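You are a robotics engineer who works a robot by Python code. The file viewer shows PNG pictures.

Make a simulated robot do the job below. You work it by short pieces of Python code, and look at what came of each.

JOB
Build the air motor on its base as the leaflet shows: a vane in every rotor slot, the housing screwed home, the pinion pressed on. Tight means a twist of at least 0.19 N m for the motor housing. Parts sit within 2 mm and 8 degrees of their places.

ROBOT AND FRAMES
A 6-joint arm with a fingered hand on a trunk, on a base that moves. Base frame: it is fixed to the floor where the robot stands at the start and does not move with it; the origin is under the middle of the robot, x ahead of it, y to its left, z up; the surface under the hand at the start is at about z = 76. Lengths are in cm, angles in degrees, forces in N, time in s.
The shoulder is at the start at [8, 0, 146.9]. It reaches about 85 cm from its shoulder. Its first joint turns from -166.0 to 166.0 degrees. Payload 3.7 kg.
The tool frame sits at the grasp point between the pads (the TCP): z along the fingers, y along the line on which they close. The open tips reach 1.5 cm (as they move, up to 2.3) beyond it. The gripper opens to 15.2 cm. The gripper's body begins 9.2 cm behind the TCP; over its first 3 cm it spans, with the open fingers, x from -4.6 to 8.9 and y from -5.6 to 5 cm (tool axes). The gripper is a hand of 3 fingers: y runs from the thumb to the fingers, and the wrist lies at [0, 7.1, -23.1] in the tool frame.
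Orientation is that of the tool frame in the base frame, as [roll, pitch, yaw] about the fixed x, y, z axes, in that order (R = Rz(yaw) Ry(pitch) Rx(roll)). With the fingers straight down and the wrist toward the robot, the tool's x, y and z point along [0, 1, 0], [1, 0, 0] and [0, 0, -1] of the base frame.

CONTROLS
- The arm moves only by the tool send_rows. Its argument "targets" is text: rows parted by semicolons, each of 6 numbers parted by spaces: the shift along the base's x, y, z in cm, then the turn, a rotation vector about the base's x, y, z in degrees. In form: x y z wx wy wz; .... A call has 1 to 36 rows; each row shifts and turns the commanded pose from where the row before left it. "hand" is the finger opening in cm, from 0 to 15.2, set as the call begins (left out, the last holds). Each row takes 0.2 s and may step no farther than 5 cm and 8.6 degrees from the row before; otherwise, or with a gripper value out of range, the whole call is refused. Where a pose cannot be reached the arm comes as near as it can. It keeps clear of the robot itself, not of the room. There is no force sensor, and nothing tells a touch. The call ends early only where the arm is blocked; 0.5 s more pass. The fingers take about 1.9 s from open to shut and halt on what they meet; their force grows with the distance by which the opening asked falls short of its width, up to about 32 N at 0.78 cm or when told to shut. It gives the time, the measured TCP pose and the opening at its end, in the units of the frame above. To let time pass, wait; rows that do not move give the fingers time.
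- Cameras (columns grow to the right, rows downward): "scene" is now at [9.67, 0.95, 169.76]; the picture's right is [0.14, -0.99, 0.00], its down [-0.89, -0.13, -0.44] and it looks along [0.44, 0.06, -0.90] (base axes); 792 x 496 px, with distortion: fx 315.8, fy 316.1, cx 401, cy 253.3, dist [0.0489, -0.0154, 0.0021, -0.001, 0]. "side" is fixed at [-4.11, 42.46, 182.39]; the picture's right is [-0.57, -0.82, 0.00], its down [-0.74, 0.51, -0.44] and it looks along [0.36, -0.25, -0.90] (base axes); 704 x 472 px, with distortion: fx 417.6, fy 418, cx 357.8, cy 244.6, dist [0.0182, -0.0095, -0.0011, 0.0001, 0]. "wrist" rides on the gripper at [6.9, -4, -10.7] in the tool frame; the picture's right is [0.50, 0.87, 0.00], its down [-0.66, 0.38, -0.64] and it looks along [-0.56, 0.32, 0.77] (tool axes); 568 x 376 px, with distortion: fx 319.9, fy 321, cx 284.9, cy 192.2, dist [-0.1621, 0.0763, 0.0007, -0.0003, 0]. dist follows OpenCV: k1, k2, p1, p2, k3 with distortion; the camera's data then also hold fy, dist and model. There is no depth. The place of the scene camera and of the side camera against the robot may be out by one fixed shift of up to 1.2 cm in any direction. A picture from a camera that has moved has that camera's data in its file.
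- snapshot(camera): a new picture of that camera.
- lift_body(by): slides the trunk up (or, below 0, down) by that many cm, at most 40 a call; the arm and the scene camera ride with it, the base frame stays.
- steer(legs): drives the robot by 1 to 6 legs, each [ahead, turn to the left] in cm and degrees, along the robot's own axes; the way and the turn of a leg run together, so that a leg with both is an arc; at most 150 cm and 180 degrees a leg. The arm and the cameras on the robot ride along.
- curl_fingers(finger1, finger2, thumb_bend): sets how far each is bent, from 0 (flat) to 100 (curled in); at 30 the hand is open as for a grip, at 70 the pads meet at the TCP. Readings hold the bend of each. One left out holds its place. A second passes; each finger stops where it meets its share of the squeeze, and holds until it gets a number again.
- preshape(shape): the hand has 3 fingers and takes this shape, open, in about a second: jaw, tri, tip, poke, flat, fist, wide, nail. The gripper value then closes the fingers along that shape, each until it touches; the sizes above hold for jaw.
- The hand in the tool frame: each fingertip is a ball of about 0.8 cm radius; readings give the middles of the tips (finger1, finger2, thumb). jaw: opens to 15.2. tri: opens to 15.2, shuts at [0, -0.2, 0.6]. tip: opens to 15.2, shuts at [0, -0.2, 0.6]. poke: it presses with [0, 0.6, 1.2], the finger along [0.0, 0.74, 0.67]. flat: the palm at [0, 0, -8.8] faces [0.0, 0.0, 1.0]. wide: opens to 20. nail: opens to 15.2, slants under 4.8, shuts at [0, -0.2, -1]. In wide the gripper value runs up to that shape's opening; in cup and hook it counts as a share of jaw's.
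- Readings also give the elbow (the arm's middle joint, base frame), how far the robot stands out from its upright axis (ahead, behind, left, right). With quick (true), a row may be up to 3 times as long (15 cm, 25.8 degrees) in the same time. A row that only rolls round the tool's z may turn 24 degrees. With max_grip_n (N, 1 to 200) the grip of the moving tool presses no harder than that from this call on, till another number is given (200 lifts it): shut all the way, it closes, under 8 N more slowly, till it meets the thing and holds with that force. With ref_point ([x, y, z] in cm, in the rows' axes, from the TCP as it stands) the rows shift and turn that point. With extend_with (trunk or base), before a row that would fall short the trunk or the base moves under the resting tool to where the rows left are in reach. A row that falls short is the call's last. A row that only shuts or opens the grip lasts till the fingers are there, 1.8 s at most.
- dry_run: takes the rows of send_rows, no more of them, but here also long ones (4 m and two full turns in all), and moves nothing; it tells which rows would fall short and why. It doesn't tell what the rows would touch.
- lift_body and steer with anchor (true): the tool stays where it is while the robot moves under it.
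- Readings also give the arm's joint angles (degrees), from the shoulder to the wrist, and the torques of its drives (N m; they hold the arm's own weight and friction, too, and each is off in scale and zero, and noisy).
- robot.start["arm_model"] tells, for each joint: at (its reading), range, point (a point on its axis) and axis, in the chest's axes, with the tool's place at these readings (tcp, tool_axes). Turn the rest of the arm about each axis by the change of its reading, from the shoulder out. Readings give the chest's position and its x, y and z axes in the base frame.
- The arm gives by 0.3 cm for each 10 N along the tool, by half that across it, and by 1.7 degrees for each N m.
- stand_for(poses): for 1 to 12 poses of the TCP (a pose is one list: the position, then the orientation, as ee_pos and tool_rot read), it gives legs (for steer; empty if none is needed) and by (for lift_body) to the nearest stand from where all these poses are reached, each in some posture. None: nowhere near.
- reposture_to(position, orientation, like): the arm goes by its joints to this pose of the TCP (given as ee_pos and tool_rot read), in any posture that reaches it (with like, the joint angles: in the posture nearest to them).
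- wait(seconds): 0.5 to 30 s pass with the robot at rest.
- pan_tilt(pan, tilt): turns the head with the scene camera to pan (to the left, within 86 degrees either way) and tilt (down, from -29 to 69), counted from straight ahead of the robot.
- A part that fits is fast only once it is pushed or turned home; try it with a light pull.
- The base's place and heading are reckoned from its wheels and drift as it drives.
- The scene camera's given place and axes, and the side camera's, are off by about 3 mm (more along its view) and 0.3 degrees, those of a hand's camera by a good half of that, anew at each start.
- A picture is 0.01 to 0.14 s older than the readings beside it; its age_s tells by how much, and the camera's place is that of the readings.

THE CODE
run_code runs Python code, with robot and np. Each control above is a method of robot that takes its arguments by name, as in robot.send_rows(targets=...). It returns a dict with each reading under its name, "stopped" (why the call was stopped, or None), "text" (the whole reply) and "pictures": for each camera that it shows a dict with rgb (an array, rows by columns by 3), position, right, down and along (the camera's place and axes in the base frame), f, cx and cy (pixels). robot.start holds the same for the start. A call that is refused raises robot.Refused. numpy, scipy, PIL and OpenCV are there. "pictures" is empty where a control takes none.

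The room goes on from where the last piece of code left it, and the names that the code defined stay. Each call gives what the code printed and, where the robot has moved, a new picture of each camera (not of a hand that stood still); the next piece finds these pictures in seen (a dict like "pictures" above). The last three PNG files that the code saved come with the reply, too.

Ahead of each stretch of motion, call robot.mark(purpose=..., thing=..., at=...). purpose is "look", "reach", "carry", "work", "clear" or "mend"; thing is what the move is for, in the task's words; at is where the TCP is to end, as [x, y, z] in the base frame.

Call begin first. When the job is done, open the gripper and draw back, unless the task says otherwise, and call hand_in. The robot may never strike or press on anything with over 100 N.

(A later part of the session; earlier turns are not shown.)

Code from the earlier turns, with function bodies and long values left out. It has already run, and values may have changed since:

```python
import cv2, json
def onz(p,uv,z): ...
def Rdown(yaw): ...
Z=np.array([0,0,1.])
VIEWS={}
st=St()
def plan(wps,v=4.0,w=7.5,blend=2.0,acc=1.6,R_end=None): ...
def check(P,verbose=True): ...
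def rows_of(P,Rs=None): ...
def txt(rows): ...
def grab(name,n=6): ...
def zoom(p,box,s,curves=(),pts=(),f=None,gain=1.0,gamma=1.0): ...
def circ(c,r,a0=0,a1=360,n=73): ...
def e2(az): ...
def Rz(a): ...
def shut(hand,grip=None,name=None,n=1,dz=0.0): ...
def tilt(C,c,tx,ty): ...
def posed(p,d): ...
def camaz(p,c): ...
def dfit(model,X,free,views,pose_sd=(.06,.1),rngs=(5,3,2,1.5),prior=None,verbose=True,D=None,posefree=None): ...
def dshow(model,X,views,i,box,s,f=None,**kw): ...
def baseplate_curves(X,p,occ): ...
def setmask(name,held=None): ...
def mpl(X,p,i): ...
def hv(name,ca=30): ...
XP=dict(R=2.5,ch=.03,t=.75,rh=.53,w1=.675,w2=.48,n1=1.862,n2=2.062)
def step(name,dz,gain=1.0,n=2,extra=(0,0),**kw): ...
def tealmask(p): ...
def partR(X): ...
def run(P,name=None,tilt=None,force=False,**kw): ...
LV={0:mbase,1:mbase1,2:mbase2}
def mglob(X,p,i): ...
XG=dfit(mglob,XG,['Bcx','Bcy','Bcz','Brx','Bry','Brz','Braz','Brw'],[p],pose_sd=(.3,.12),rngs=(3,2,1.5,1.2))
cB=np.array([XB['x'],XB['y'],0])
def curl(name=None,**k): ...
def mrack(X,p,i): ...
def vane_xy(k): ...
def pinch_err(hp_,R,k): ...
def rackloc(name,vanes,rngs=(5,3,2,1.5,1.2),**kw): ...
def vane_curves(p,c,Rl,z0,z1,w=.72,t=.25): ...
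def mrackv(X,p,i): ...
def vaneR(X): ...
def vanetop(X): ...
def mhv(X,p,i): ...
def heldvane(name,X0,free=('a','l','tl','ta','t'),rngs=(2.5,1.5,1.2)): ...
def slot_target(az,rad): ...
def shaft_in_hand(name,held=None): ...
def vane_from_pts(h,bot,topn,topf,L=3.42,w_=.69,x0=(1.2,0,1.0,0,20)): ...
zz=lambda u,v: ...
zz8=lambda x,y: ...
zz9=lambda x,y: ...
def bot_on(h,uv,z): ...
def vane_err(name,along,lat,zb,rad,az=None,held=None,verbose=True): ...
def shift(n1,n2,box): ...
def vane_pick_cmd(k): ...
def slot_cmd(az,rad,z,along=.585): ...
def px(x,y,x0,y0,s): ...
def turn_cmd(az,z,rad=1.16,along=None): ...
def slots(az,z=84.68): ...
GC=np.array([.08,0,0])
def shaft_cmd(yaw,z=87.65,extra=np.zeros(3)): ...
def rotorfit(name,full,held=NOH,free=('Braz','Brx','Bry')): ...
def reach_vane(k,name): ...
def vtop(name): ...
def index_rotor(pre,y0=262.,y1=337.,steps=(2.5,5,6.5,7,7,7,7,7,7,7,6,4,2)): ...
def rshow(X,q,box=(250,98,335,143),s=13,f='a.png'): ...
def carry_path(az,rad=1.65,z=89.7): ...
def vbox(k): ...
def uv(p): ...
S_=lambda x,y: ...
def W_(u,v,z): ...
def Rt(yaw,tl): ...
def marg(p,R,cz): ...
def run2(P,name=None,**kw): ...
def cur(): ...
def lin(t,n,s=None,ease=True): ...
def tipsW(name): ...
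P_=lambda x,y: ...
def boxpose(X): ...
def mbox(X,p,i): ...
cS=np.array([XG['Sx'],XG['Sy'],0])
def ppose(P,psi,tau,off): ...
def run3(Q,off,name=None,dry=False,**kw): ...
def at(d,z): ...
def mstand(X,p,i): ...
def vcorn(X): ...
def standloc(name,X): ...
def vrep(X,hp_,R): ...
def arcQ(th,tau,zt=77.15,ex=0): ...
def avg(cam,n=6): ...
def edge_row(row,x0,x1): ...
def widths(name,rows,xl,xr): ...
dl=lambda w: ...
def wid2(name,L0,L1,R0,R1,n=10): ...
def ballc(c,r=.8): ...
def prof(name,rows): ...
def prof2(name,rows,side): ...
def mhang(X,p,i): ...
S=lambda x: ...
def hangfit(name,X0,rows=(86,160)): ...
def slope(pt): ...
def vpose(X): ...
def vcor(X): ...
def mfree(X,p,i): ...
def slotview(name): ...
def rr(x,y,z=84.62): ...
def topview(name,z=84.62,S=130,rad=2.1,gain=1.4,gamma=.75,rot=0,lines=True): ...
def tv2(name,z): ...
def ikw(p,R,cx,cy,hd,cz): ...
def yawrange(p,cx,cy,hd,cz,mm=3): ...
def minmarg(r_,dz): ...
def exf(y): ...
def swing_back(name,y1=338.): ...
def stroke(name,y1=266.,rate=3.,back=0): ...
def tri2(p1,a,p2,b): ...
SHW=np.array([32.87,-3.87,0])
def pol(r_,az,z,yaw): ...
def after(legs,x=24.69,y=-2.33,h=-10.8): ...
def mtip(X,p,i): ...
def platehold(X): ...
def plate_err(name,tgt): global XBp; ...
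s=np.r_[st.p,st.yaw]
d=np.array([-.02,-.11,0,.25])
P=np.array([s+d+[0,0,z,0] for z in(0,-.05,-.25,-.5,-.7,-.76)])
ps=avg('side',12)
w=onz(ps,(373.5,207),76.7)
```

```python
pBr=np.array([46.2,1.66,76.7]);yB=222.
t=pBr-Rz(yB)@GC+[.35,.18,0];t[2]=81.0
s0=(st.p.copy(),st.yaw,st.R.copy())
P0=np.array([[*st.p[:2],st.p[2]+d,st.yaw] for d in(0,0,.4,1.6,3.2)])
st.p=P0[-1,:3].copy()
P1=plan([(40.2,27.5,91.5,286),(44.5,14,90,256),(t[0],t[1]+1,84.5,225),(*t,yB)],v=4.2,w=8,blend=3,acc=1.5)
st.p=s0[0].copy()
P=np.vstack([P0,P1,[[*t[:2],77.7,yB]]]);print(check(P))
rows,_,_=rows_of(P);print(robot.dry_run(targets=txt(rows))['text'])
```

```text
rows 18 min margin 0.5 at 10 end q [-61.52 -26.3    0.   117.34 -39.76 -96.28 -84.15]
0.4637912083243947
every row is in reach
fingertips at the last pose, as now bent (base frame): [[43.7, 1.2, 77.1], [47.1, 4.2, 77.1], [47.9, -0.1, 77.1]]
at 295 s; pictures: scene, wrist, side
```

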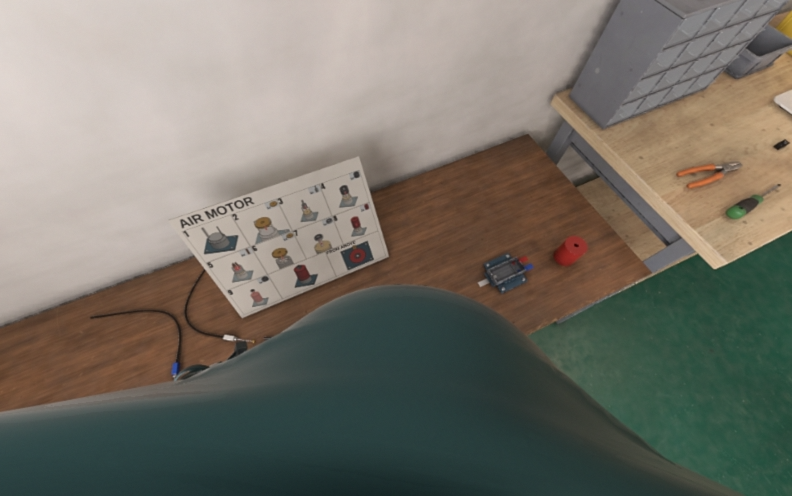

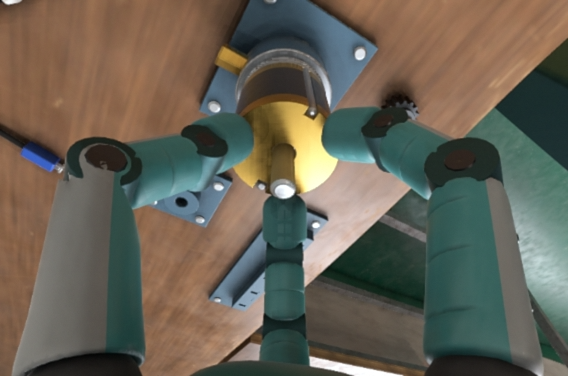

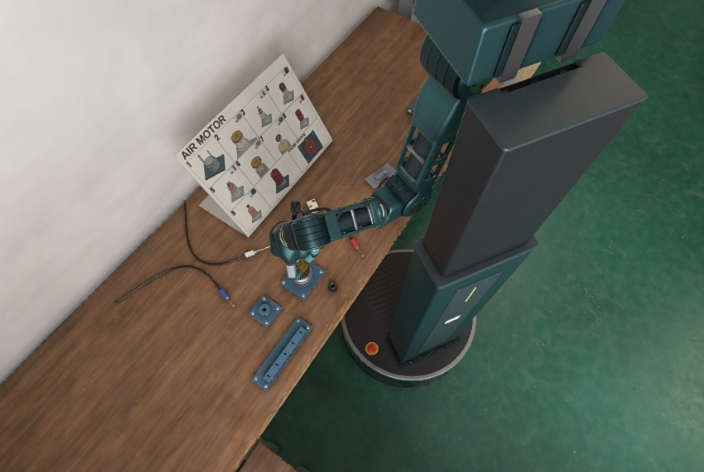

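```python
yB=235.
t=pBr-Rz(yB)@GC+[.35,.18,0];t[2]=81.0
robot.mark(purpose='clear',thing='second end plate',at=[float(st.p[0]),float(st.p[1]),90.3])
P0=np.array([[*st.p[:2],st.p[2]+d,st.yaw] for d in(0,0,0,.5,1.9,3.1,3.5)])
r=run(P0,'B13',hand=5.4)
robot.mark(purpose='reach',thing='bearing',at=[round(float(t[0]),1),round(float(t[1]),1),77.7])
P=plan([(40.6,26,90.8,289),(44.8,14,87.5,266),(t[0],t[1]+1,83.5,238),(*t,yB)],v=4.2,w=8,blend=3,acc=1.5)
r=run(P,hand=4.2);grab('C1',10)
zoom(VIEWS['C1'],(240,95,330,175),11,f='/tmp/a.png',gain=1.2,gamma=.8)
zoom(VIEWS['B13'],(225,30,345,165),7,f='/tmp/b.png',gain=1.2,gamma=.8)
```

```text
rows 7 min margin 13.3 at 6 end q [-101.29    7.04    0.    115.05  -37.49 -101.73 -126.67]
t 297.8 stop None ee [38.88, 30.32, 90.28] [179.7, 0.1, -67.8] w 5.52 | cmd [39.2  30.52 90.37] 292.3
  q [-101.7, 6.8, 0.0, 115.1, -37.4, -102.0, -126.2] tq [-0.14, 6.88, -0.49, 2.68, -0.53, 0.36, -0.05] tips [[3.09, 1.72, 0.64], [-2.97, 1.79, 0.6], [0.08, -3.47, 0.57]] bend [56.0, 56.0, 55.0] chest [24.98, -2.29, 135.91] [24.69, -2.33, -10.8]
rows 11 min margin 10.0 at 3 end q [-61.82 -29.55   0.   126.21 -39.91 -92.42 -97.5 ]
t 300.4 stop None ee [46.32, 1.66, 80.93] [179.8, -0.1, -125.2] w 4.06 | cmd [46.6   1.91 81.  ] 235.0
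  q [-61.6, -30.0, 0.0, 126.1, -39.7, -92.1, -97.3] tq [-0.48, -1.4, -0.52, 2.69, -0.69, 0.2, -0.01] tips [[2.53, 1.57, 0.6], [-2.46, 1.34, 0.6], [0.03, -2.98, 0.61]] bend [59.0, 59.0, 59.0] chest [24.97, -2.32, 135.92] [24.69, -2.33, -10.8]
at 300 s; pictures: scene, wrist, side, a.png, b.png
```

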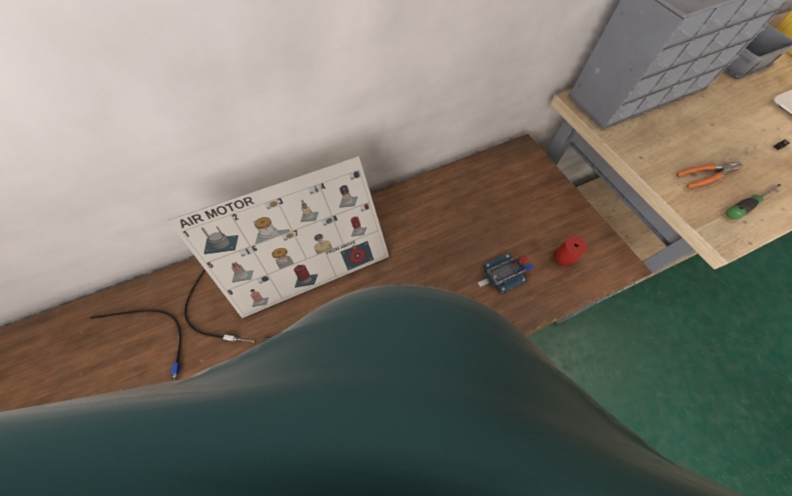

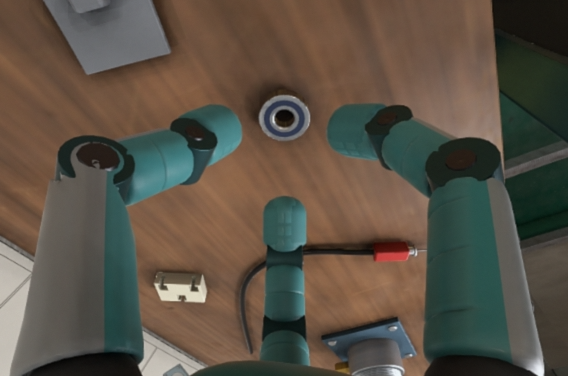

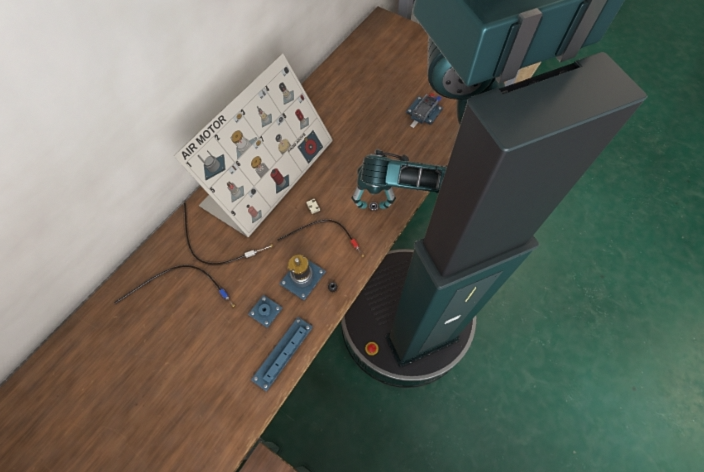

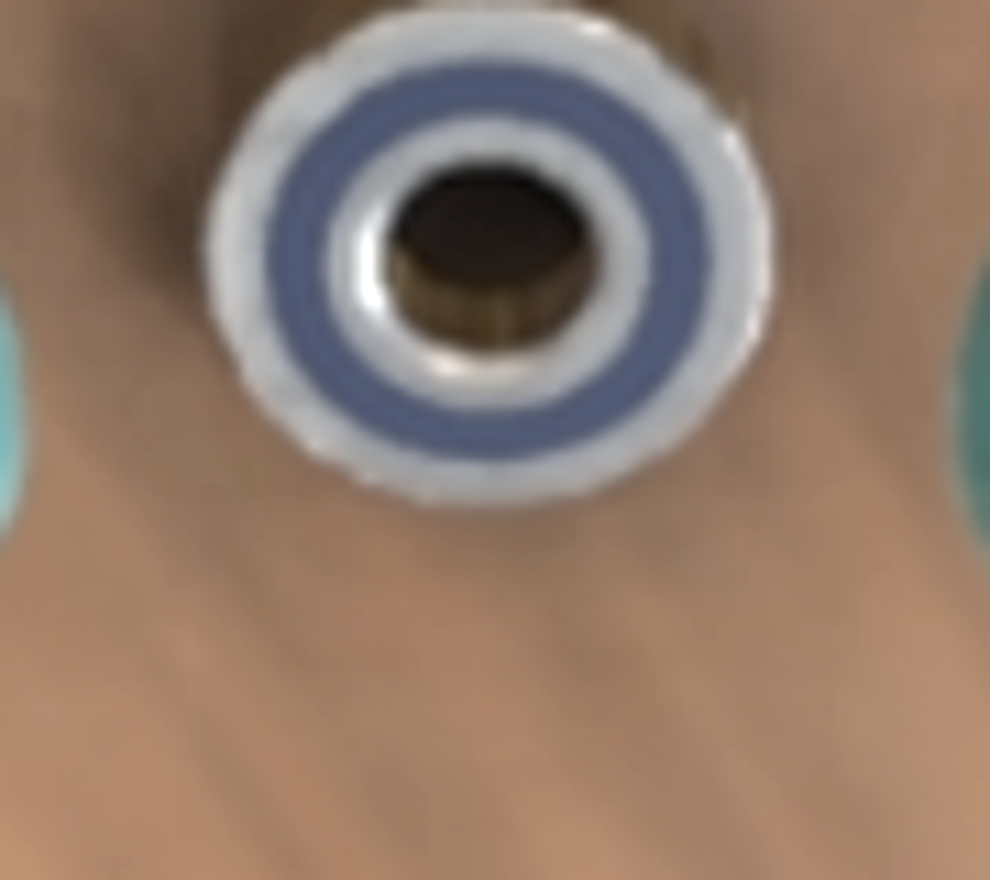

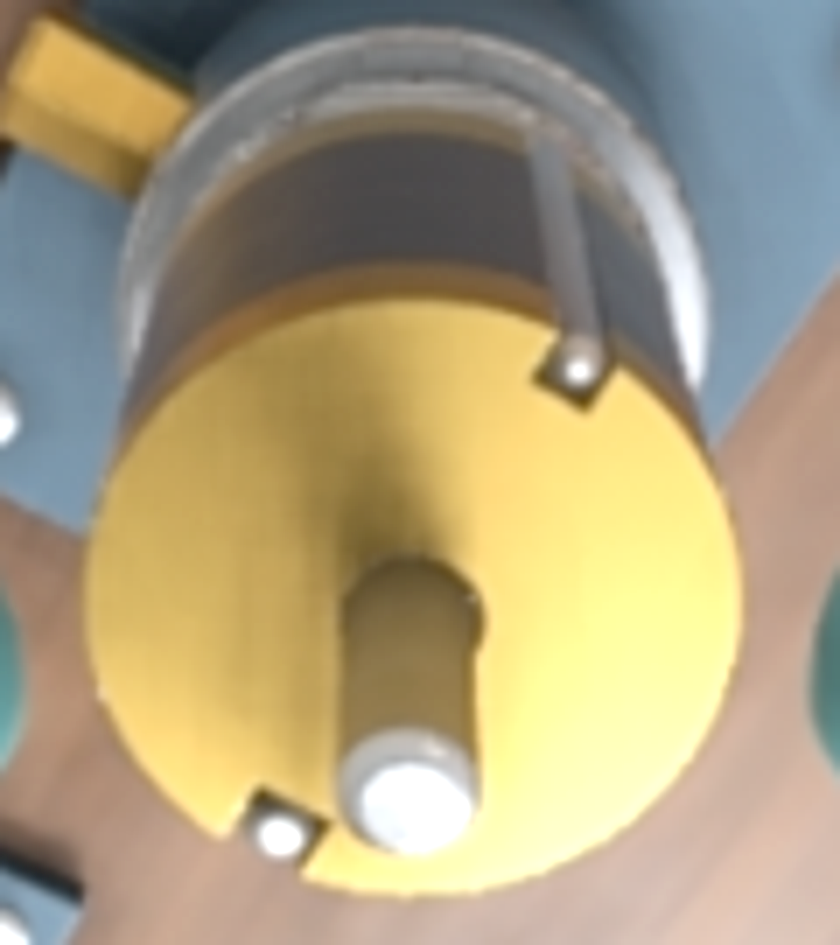

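```python
def mbear(X,p,i):
    c=np.array([X['x'],X['y'],X['z']]);kk=p.get('ca',30);K=dict(thr=3);zb=X['z']-X['t']
    o=[(circ(c,X['ro'],0,360,48),dict(wt=(-.7,0,.7),thr=2.5)),(circ(c,X['ri'],0,360,36),dict(wt=(-.7,0,.7),thr=2.5))]
    o+=[(circ(c-Z*.03,X['R'],kk+85,kk+275,30),K),(circ(c-Z*(X['t']-.03),X['R'],kk-45,kk+45,16),dict(thr=1.5,w=X.get('wb',1))),(circ(c-Z*.04,X['rh'],kk-50,kk+50,8),K),(circ(c-Z*X['t'],X['rh'],kk+140,kk+220,8),dict(thr=2))]
    if 'tx' in X: o=[(tilt(C,c,X['tx'],X['ty']),k) for C,k in o]
    return o
h=hv('C1');c=onz(h,px(489,258,240,95,11),-4.15)
XBr=dfit(mbear,dict(x=c[0],y=c[1],z=-4.15,t=.8,R=1.3,ro=1.02,ri=.73,rh=.52),['x','y','z','t','R','ro','ri','rh'],[h],pose_sd=None,rngs=(3,2,1.5,1.2),prior=lambda Y:[(Y['z']-Y['t']+4.95)/.03])
_=dshow(mbear,XBr,[h],0,(250,78,320,148),13,f='/tmp/a.png',gain=1.5,gamma=.7)
```

```text
n 137 med 0.091 x=0.335(0.017) y=0.253(0.010) z=-4.177(0.041) t=0.773(0.030) R=1.305(0.009) ro=1.057(0.005) ri=0.743(0.005) rh=0.553(0.010)
at 300 s; pictures: a.png
```

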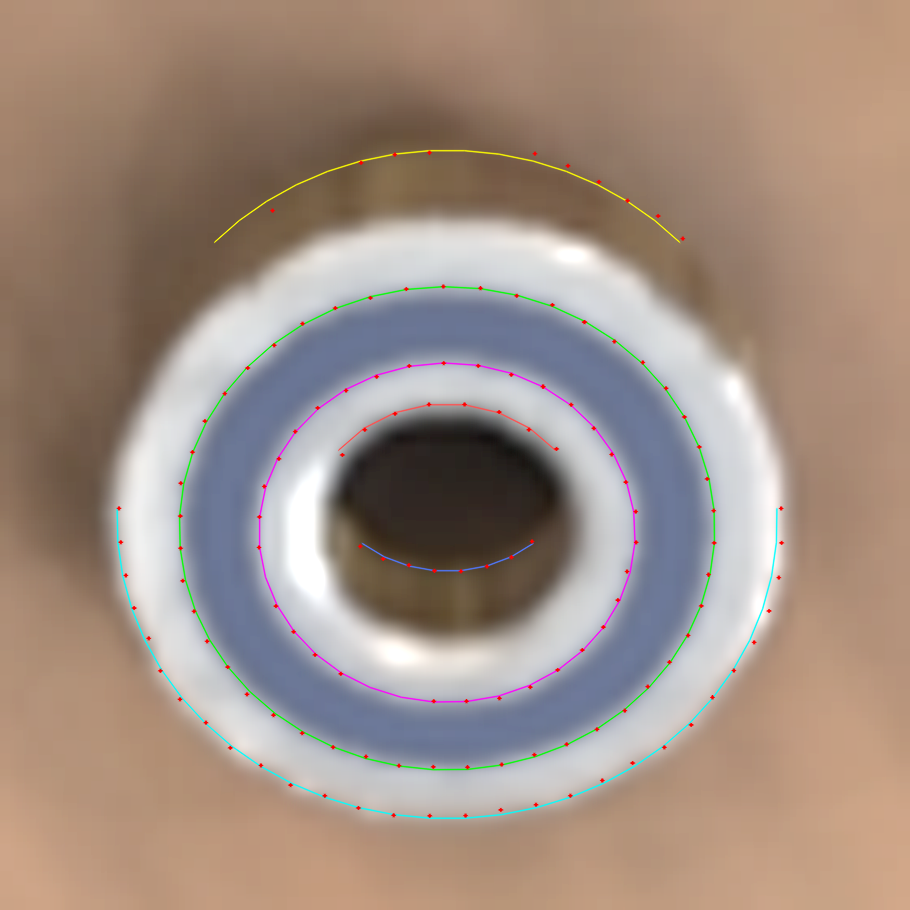

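```python
GC2=np.array([.1,.02,0])
d=Rz(st.yaw)@(np.array([XBr['x'],XBr['y'],0])-GC2)
t=st.p+d+Z*(XBr['z']+.84);print(t)
s=np.r_[st.p,st.yaw];T=np.r_[t,st.yaw]
P=np.array([np.r_[(s+(T-s)*min(1,f*1.6))[:2],(s+(T-s)*f)[2],st.yaw] for f in(.2,.55,.85,1)])
r=run(P,hand=3.6);grab('C2',8)
def heldbear(name,X,free=('x','y','z'),rngs=(3,2,1.5,1.2)):
    return dfit(mbear,X,list(free),[hv(name)],pose_sd=None,rngs=rngs)
XBr=heldbear('C2',dict(XBr,x=.1,y=.02,z=-.84,t=.8,wb=.3),rngs=(5,3,2,1.5,1.2))
_=dshow(mbear,XBr,[hv('C2')],0,(235,105,335,205),9,f='/tmp/a.png',gain=1.5,gamma=.7)
```

```text
[46.65  1.58 77.66]
rows 4 min margin 22.2 at 0 end q [-60.72 -29.42   0.   118.85 -39.9  -86.18 -93.71]
t 301.4 stop None ee [46.37, 1.36, 77.6] [179.8, -0.1, -125.1] w 3.46 | cmd [46.65  1.58 77.66] 235.0
  q [-60.6, -29.7, 0.0, 118.8, -39.7, -86.1, -93.6] tq [-0.51, -1.23, -0.53, 2.72, -0.56, 0.06, 0.03] tips [[2.31, 1.32, 0.58], [-2.18, 1.29, 0.61], [0.02, -2.63, 0.59]] bend [61.0, 61.0, 61.0] chest [24.98, -2.31, 135.92] [24.69, -2.33, -10.8]
n 137 med 0.119 x=0.198(0.018) y=0.009(0.011) z=-0.884(0.031)
at 301 s; pictures: scene, wrist, side, a.png
```

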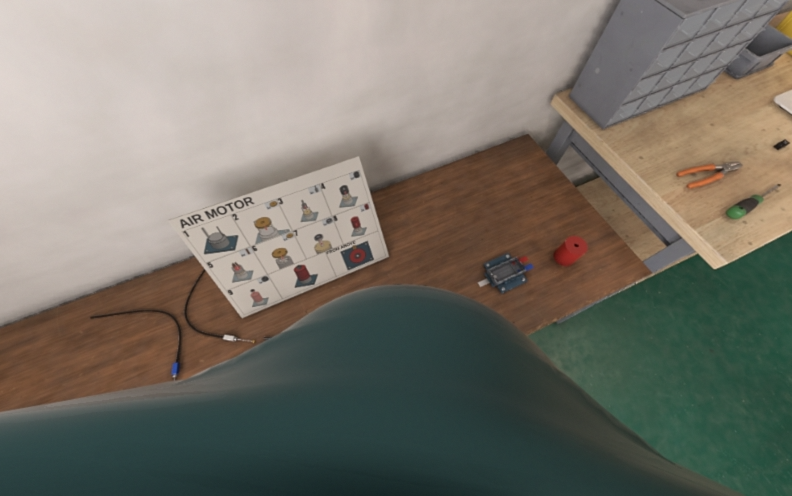

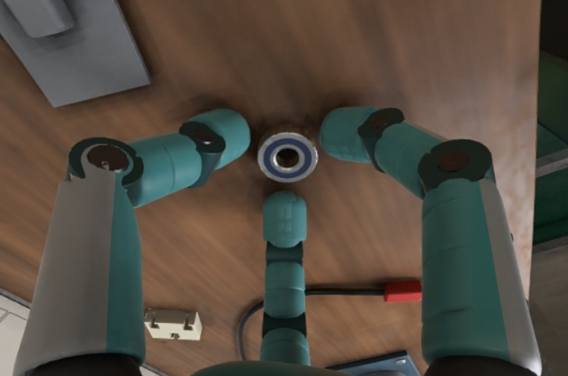

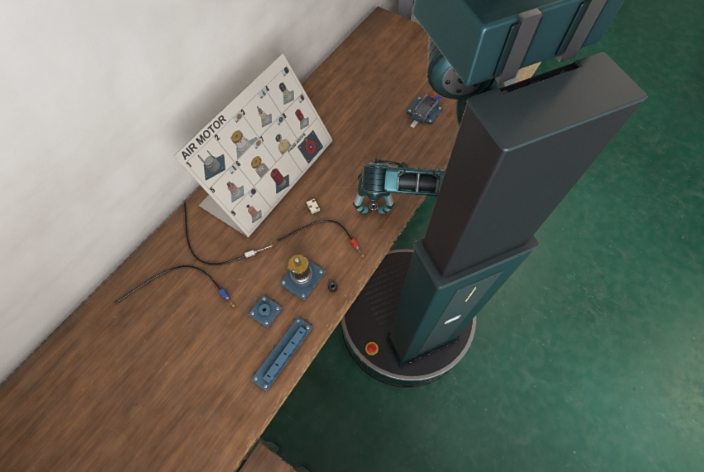

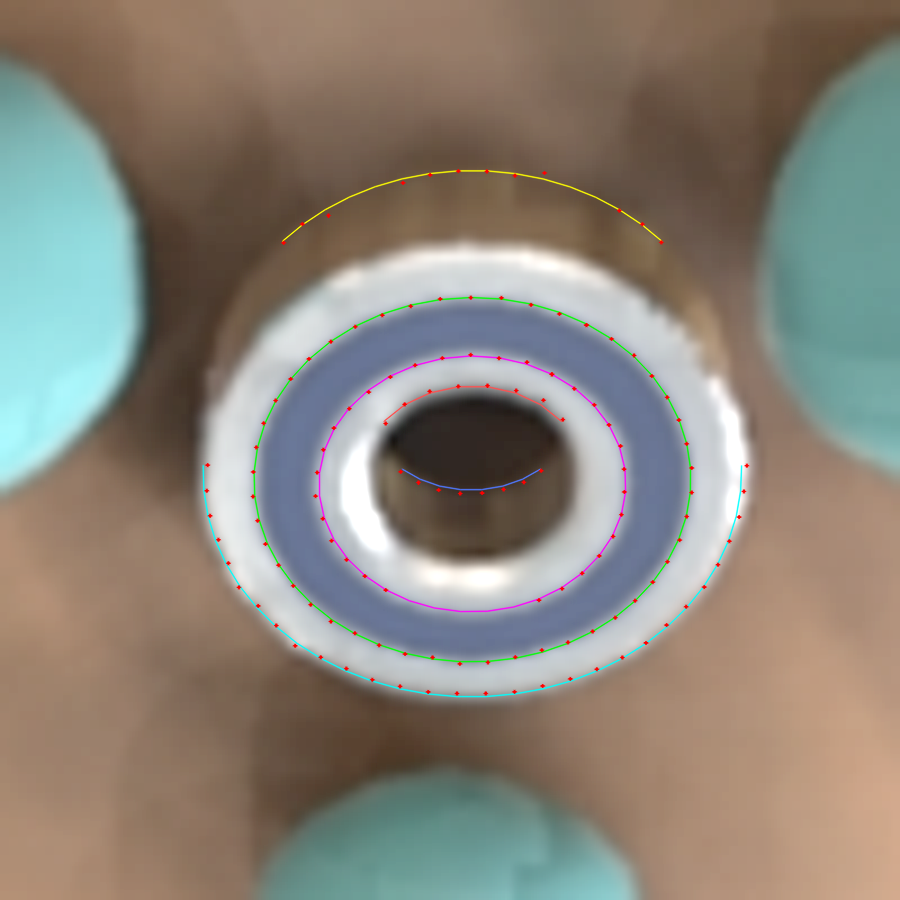

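```python
r=shut(1.8,5,'C3')
X3=heldbear('C3',dict(XBr,tx=0,ty=0),free=('x','y','z','tx','ty'))
P=np.array([[*st.p[:2],st.p[2]+d,st.yaw] for d in(.15,.5,1.0,1.5)])
robot.mark(purpose='carry',thing='bearing',at=[38.9,30.3,87.3])
r=run(P);grab('C4',8)
XBr=heldbear('C4',X3,free=('x','y','z','tx','ty'),rngs=(5,3,2,1.5,1.2))
_=dshow(mbear,XBr,[hv('C4')],0,(235,105,335,205),9,f='/tmp/a.png',gain=1.5,gamma=.7)
```

```text
rows 1 min margin 28.1 at 0 end q [-60.72 -29.44   0.   118.87 -39.9  -86.17 -93.71]
t 302.5 stop None ee [46.37, 1.38, 77.63] [179.8, -0.1, -125.1] w 2.39 | cmd [46.65  1.58 77.66] 235.0
  q [-60.7, -29.7, 0.0, 118.9, -39.7, -86.1, -93.6] tq [-0.21, -1.95, -0.49, 2.65, -0.52, 0.05, -0.05] tips [[1.72, 0.95, 0.58], [-1.76, 1.03, 0.56], [0.1, -1.93, 0.54]] bend [64.0, 65.0, 64.0] chest [24.97, -2.31, 135.92] [24.69, -2.33, -10.8]
n 103 med 0.105 x=0.014(0.032) y=0.046(0.019) z=-0.941(0.054) tx=-0.191(0.621) ty=0.340(0.606)
rows 4 min margin 24.7 at 3 end q [-60.69 -29.73   0.   122.28 -39.81 -88.55 -95.73]
t 303.8 stop None ee [46.41, 1.47, 79.05] [179.8, -0.1, -125.1] w 1.83 | cmd [46.65  1.58 79.16] 235.0
  q [-60.7, -30.0, 0.0, 122.1, -39.6, -88.4, -95.4] tq [-0.18, -1.38, -0.51, 2.62, -0.61, 0.16, -0.04] tips [[1.35, 0.81, 0.64], [-1.36, 0.77, 0.6], [0.0, -1.7, 0.62]] bend [66.0, 66.0, 65.0] chest [24.98, -2.31, 135.91] [24.69, -2.33, -10.8]
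n 22 med 0.138 x=0.848(0.123) y=0.567(0.070) z=0.639(0.220) tx=4.925(2.015) ty=-2.374(1.137)
at 304 s; pictures: scene, wrist, side, a.png
```

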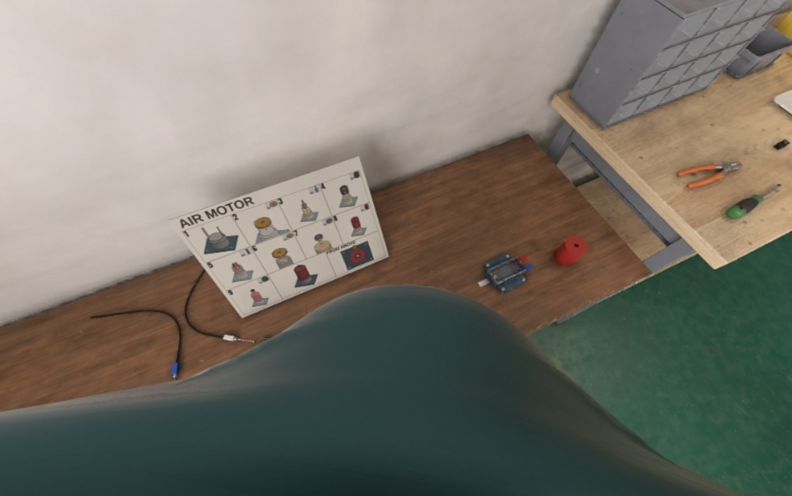

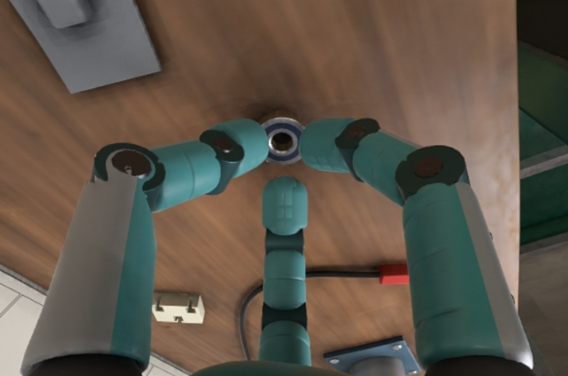

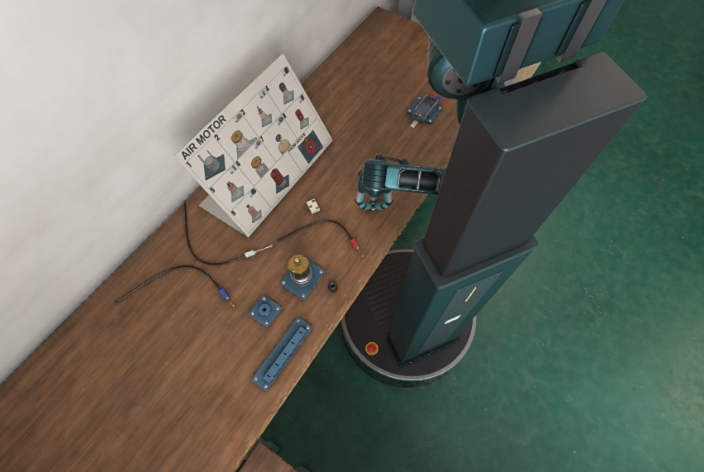

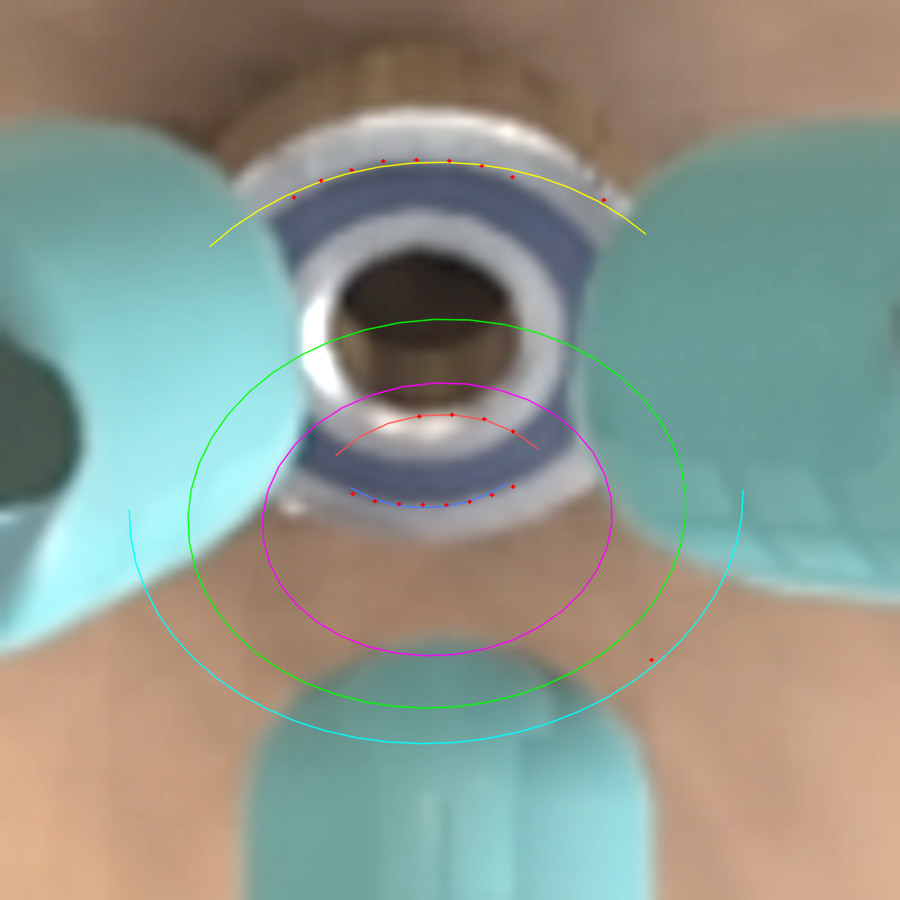

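```python
h=hv('C4');c=onz(h,px(428,335,235,105,9),-2.33);print(c)
robot.mark(purpose='mend',thing='bearing',at=[round(float(st.p[0]),1),round(float(st.p[1]),1),77.7])
d=Rz(st.yaw)@((c-GC2)*[1,1,0])
P=np.array([[*(st.p[:2]+d[:2]*f),st.p[2]+z,st.yaw] for f,z in((.5,0),(1,-.1),(1,-.7),(1,-1.3),(1,-1.5))])
r=run(P,hand=3.3,max_grip_n=12)
r=shut(0,12,'C5')
X3=heldbear('C5',dict(X3,x=.1,y=.03,z=-1.3,tx=0,ty=0),free=('x','y','z','tx','ty'),rngs=(4,3,2,1.5,1.2))
_=dshow(mbear,X3,[hv('C5')],0,(235,105,335,205),9,f='/tmp/a.png',gain=1.5,gamma=.7)
```

```text
[ 0.07  0.19 -2.33]
rows 5 min margin 24.7 at 0 end q [-59.93 -29.36   0.   118.85 -39.86 -85.71 -94.35]
t 305.5 stop None ee [46.54, 1.4, 77.61] [179.8, -0.1, -125.1] w 3.31 | cmd [46.81  1.5  77.66] 235.0
  q [-60.2, -29.7, 0.0, 118.8, -39.7, -85.8, -93.9] tq [-0.07, -1.75, -0.47, 2.75, -0.61, 0.16, -0.02] tips [[2.16, 1.13, 0.6], [-2.26, 1.22, 0.59], [-0.07, -2.57, 0.6]] bend [61.0, 61.0, 61.0] chest [24.99, -2.3, 135.92] [24.69, -2.33, -10.8]
rows 1 min margin 28.2 at 0 end q [-59.94 -29.38   0.   118.84 -39.87 -85.69 -94.32]
t 307.0 stop None ee [46.66, 1.3, 77.84] [179.9, 0.0, -125.1] w 2.11 | cmd [46.81  1.5  77.66] 235.0
  q [-60.1, -29.7, 0.0, 119.3, -39.7, -86.0, -94.2] tq [-0.24, -2.67, -0.38, 1.6, -0.04, 0.25, -0.01] tips [[1.24, 0.81, 0.39], [-1.29, 0.63, 0.41], [0.01, -1.15, 0.32]] bend [67.0, 68.0, 66.0] chest [24.91, -2.31, 135.93] [24.69, -2.33, -10.8]
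n 30 med 0.098 x=-0.228(0.079) y=-0.102(0.054) z=-1.965(0.145) tx=-5.110(2.458) ty=9.655(2.085)
at 307 s; pictures: scene, wrist, side, a.png
```

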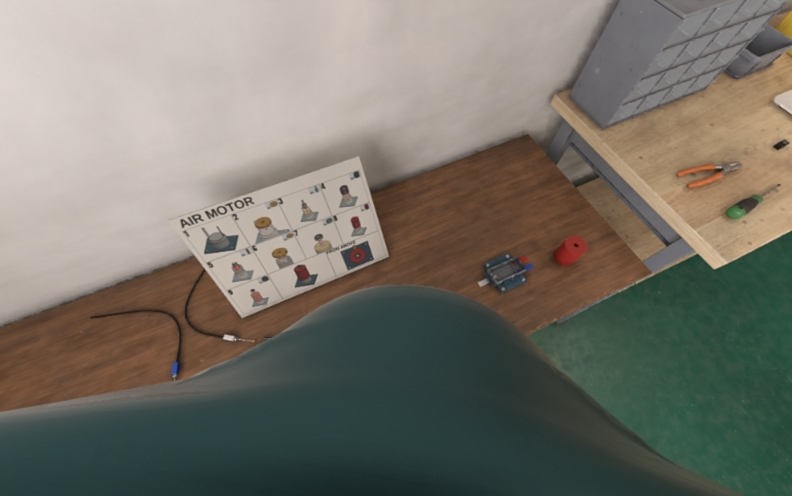

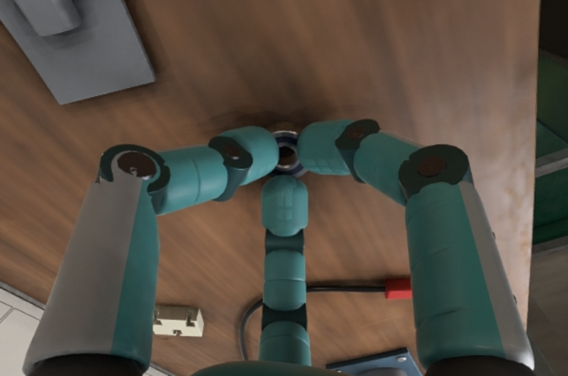

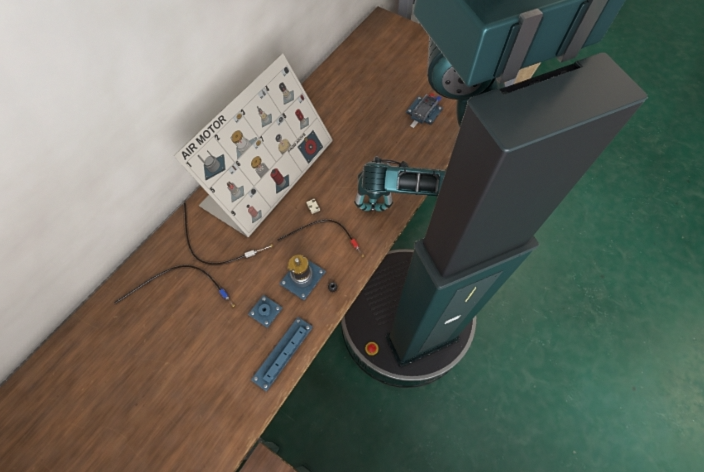

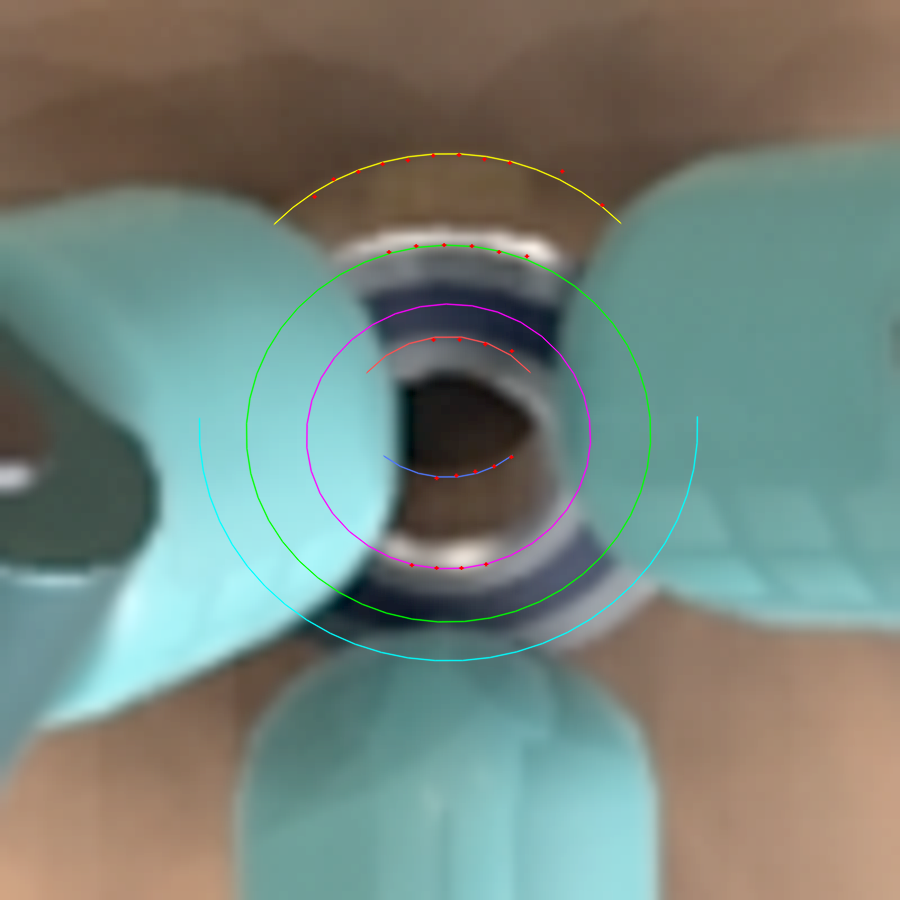

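```python
P=np.array([[*st.p[:2],st.p[2]+d,st.yaw] for d in(.1,.25,.45,.8,1.3,1.7)])
robot.mark(purpose='carry',thing='bearing',at=[38.9,30.3,87.7])
r=run(P);grab('C6',10)
h=hv('C6');zoom(h,(235,105,335,205),9,f='/tmp/a.png',gain=1.5,gamma=.7)
```

```text
rows 6 min margin 24.4 at 5 end q [-59.76 -29.63   0.   122.63 -39.71 -88.31 -96.75]
t 308.7 stop None ee [46.51, 1.27, 79.31] [179.8, -0.1, -125.1] w 2.05 | cmd [46.81  1.5  79.36] 235.0
  q [-60.0, -30.2, 0.0, 122.8, -39.6, -88.3, -96.3] tq [0.01, -1.51, -0.48, 2.94, -0.6, 0.06, -0.07] tips [[1.24, 0.81, 0.39], [-1.29, 0.63, 0.41], [0.01, -1.15, 0.32]] bend [67.0, 68.0, 66.0] chest [24.98, -2.31, 135.91] [24.69, -2.33, -10.8]
at 309 s; pictures: scene, wrist, side, a.png
```

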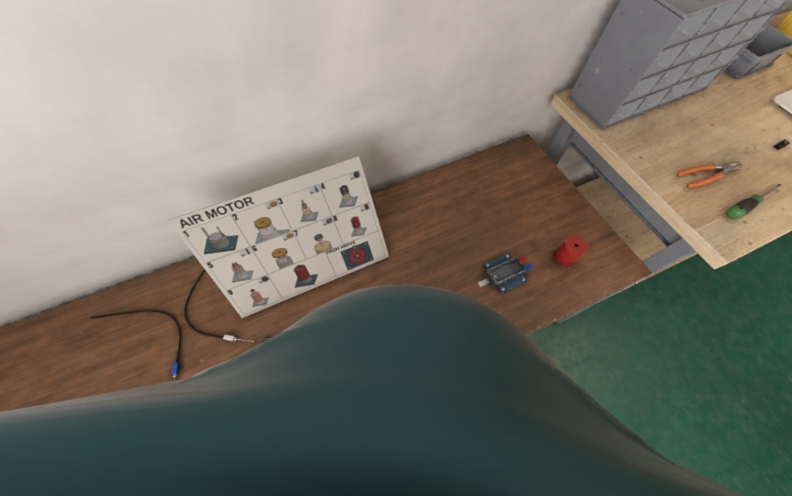

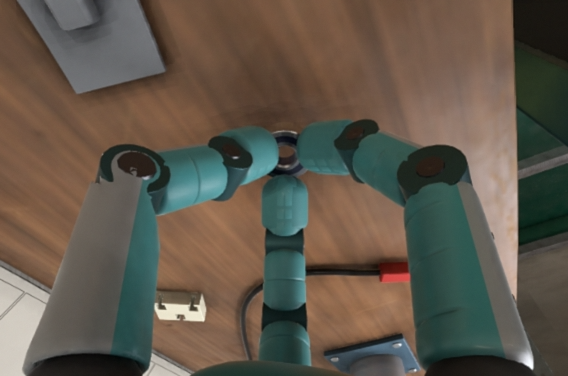

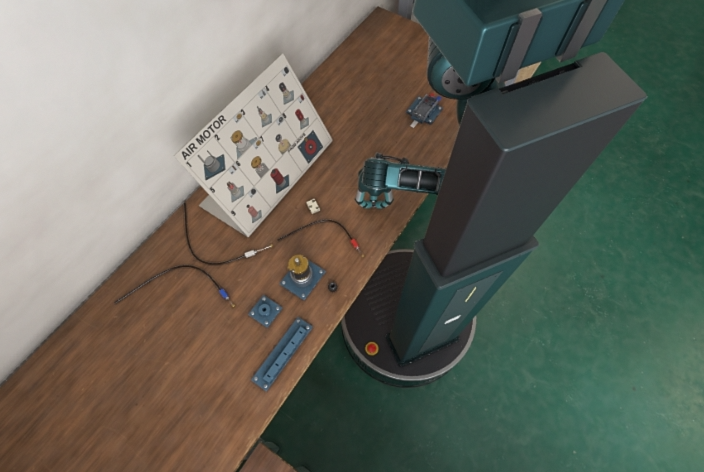

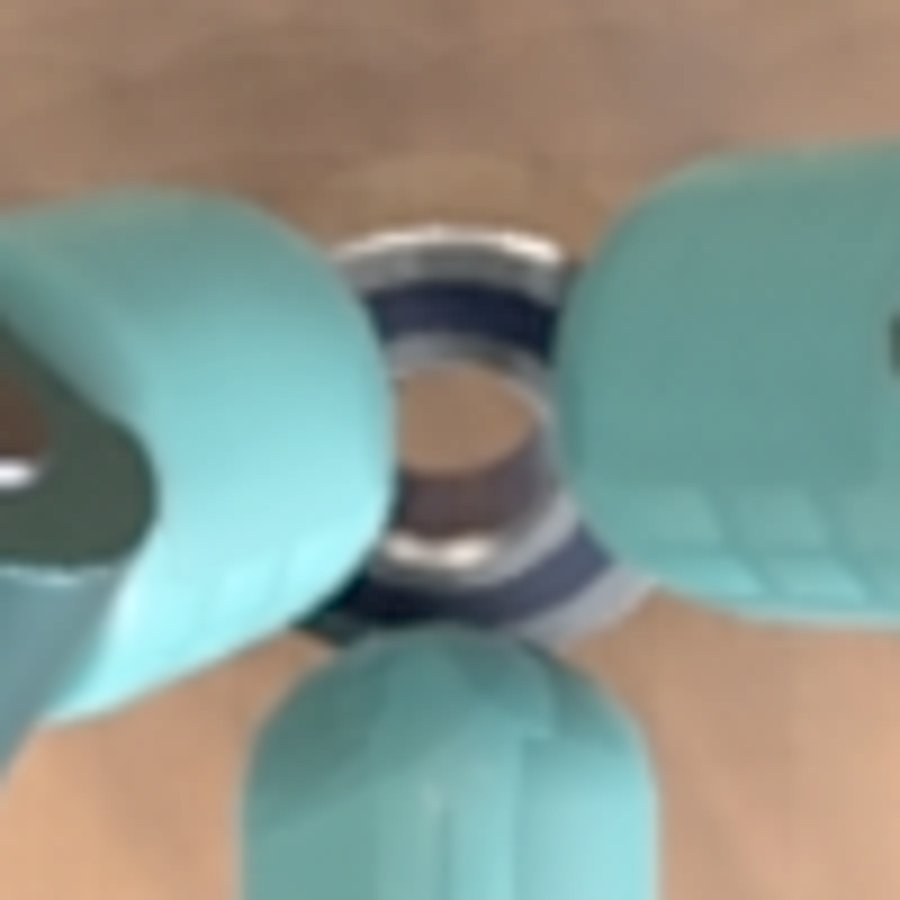

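```python
c=onz(h,px(447,447,235,105,9),-1.15);print(c)
def mbear2(X,p,i):
    o=mbear(X,p,i);o[0][1].update(wt=None,thr=3);o[1][1].update(wt=None,thr=3);o[0][1].pop('wt');o[1][1].pop('wt');return o
XBr=dfit(mbear2,dict(XBr if False else X3,x=c[0],y=c[1],z=-1.15,tx=0,ty=0,wb=.1),['x','y','z','tx','ty'],[h],pose_sd=None,rngs=(1.5,1.2),prior=lambda Y:[Y['tx']/1,Y['ty']/1,(Y['z']+1.15)/.08])
dshow(mbear2,XBr,[h],0,(255,115,315,185),12,f='/tmp/a.png',gain=1.5,gamma=.7)
# motor model with plate B on
def mbase4(X,p,i):
    u,v=e2(X['az']);c=np.array([X['x'],X['y'],0]);ca=np.round(camaz(p,c)/5)*5;inl=c+u*3.8
    sh=[(c[0],c[1],.62,85.7,88.2)];occ=[(c[0],c[1],3.0,76,80),(c[0],c[1],2.65,76,85.7),(inl[0],inl[1],1.3,77,79.2)]+sh
    o=baseplate_curves(X,p,occ)
    Y=dict(XP,x=X['x']+X['qx'],y=X['y']+X['qy'],z=X['qz'],az=112)
    ex=mpl(Y,dict(p,ca=ca),99);o+=[(C,dict(k,occ=k.get('occ',[])+sh)) for C,k in ex[:2]]
    o.append((circ(np.array([Y['x'],Y['y'],Y['z']]),2.47,ca-55,ca+15,20),dict(thr=3,w=.5)))
    return o
LV[4]=mbase4;XG.update(Bqx=.02,Bqy=0,Bqz=85.58)
p=setmask('B13');p['lvl']=4;p['rot']=False
XG=dfit(mglob,XG,['Bqx','Bqy','Bqz'],[p],pose_sd=(.3,.12),rngs=(3,2,1.5,1.2));p['q']=q=posed(p,dfit.D[0])
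dshow(mglob,XG,[p],0,(170,0,400,290),4,f='/tmp/b.png')
w=onz(q,px(408,792,225,30,7),88.0);print('tip',w-cB)
```

```text
[ 0.19  0.14 -1.15]
n 21 med 0.134 x=0.276(0.045) y=0.046(0.042) z=-1.133(0.076) tx=-0.230(0.971) ty=0.402(0.913)
n 251 med 0.089 Bqx=0.008(0.020) Bqy=0.019(0.017) Bqz=85.541(0.033)
 D [[-0.029, 0.089, 0.093, 0.029, -0.02, -0.09]]
tip [ 0.01  0.06 88.  ]
at 309 s; pictures: a.png, b.png
```

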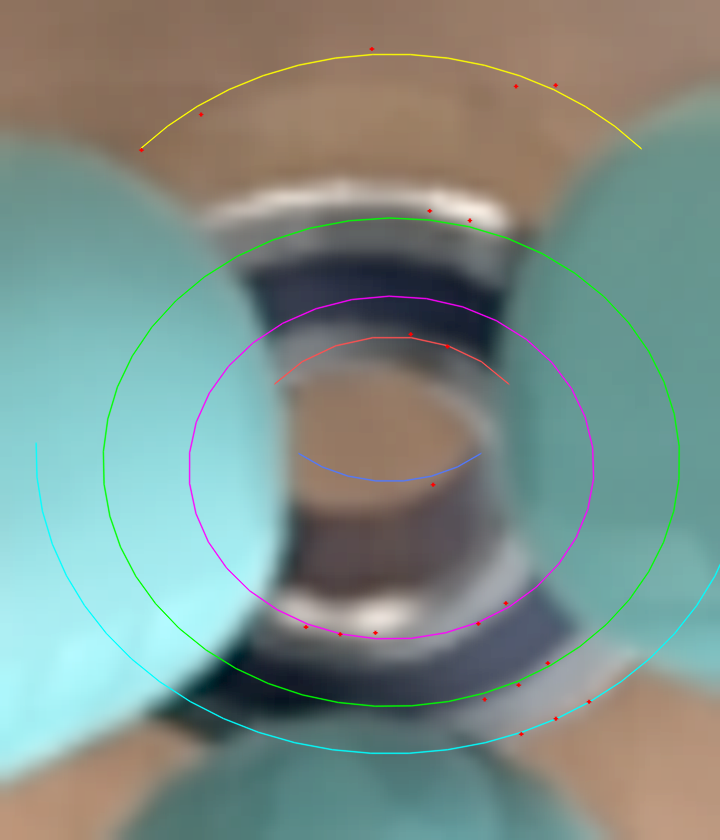

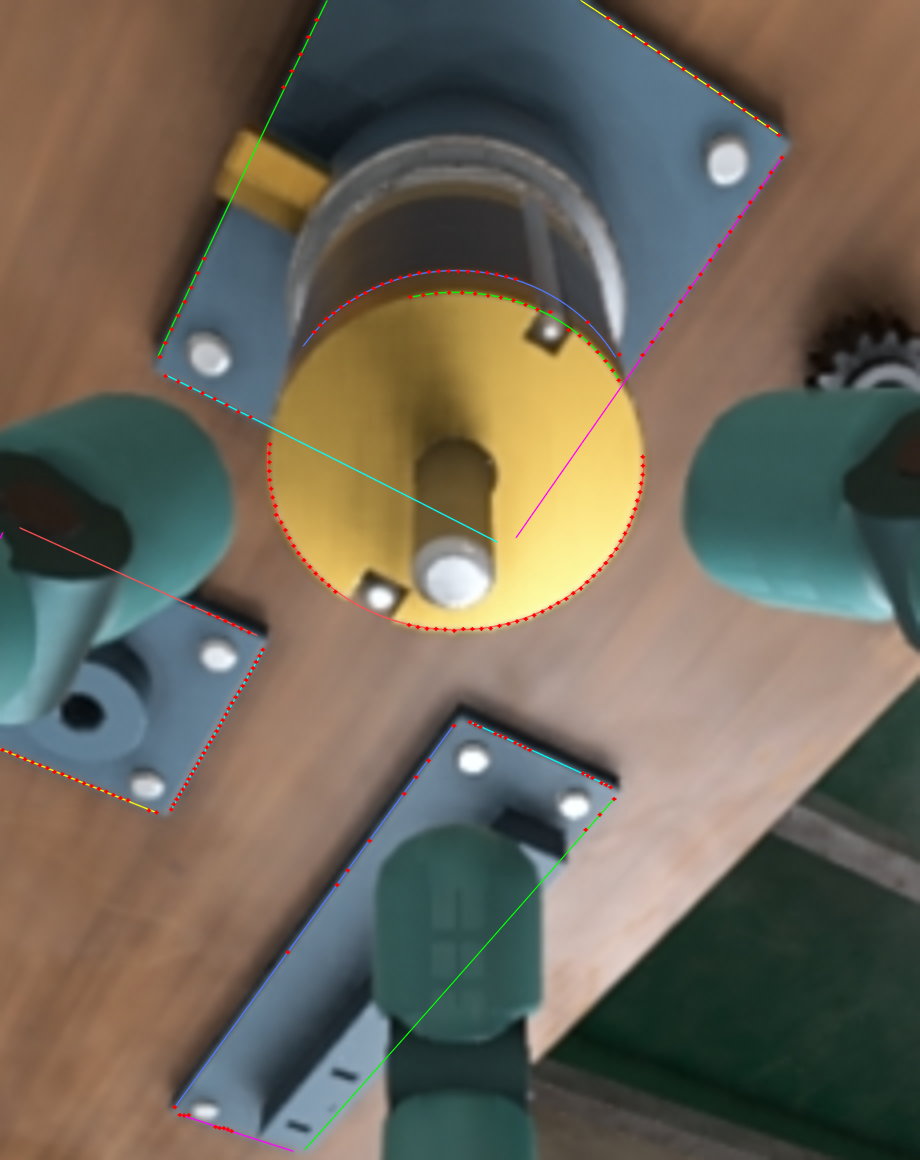

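```python
c=onz(h,(283.9,155.3),-1.15);print(c)
h2=dict(h);h2['mask']=cv2.erode(tealmask(h).astype(np.uint8),np.ones((3,3),np.uint8))>0
XBr=dfit(mbear2,dict(XBr,x=c[0],y=c[1],z=-1.15,tx=0,ty=0,wb=.1),['x','y','z','tx','ty'],[h2],pose_sd=None,rngs=(1.2,1.0),prior=lambda Y:[Y['tx']/1,Y['ty']/1,(Y['z']+1.15)/.08])
_=dshow(mbear2,XBr,[h2],0,(255,115,315,185),12,f='/tmp/a.png',gain=1.5,gamma=.7)
```

```text
[ 0.13  0.13 -1.15]
n 46 med 0.061 x=0.081(0.036) y=0.098(0.030) z=-1.167(0.070) tx=0.170(0.761) ty=0.340(0.645)
at 309 s; pictures: a.png
```

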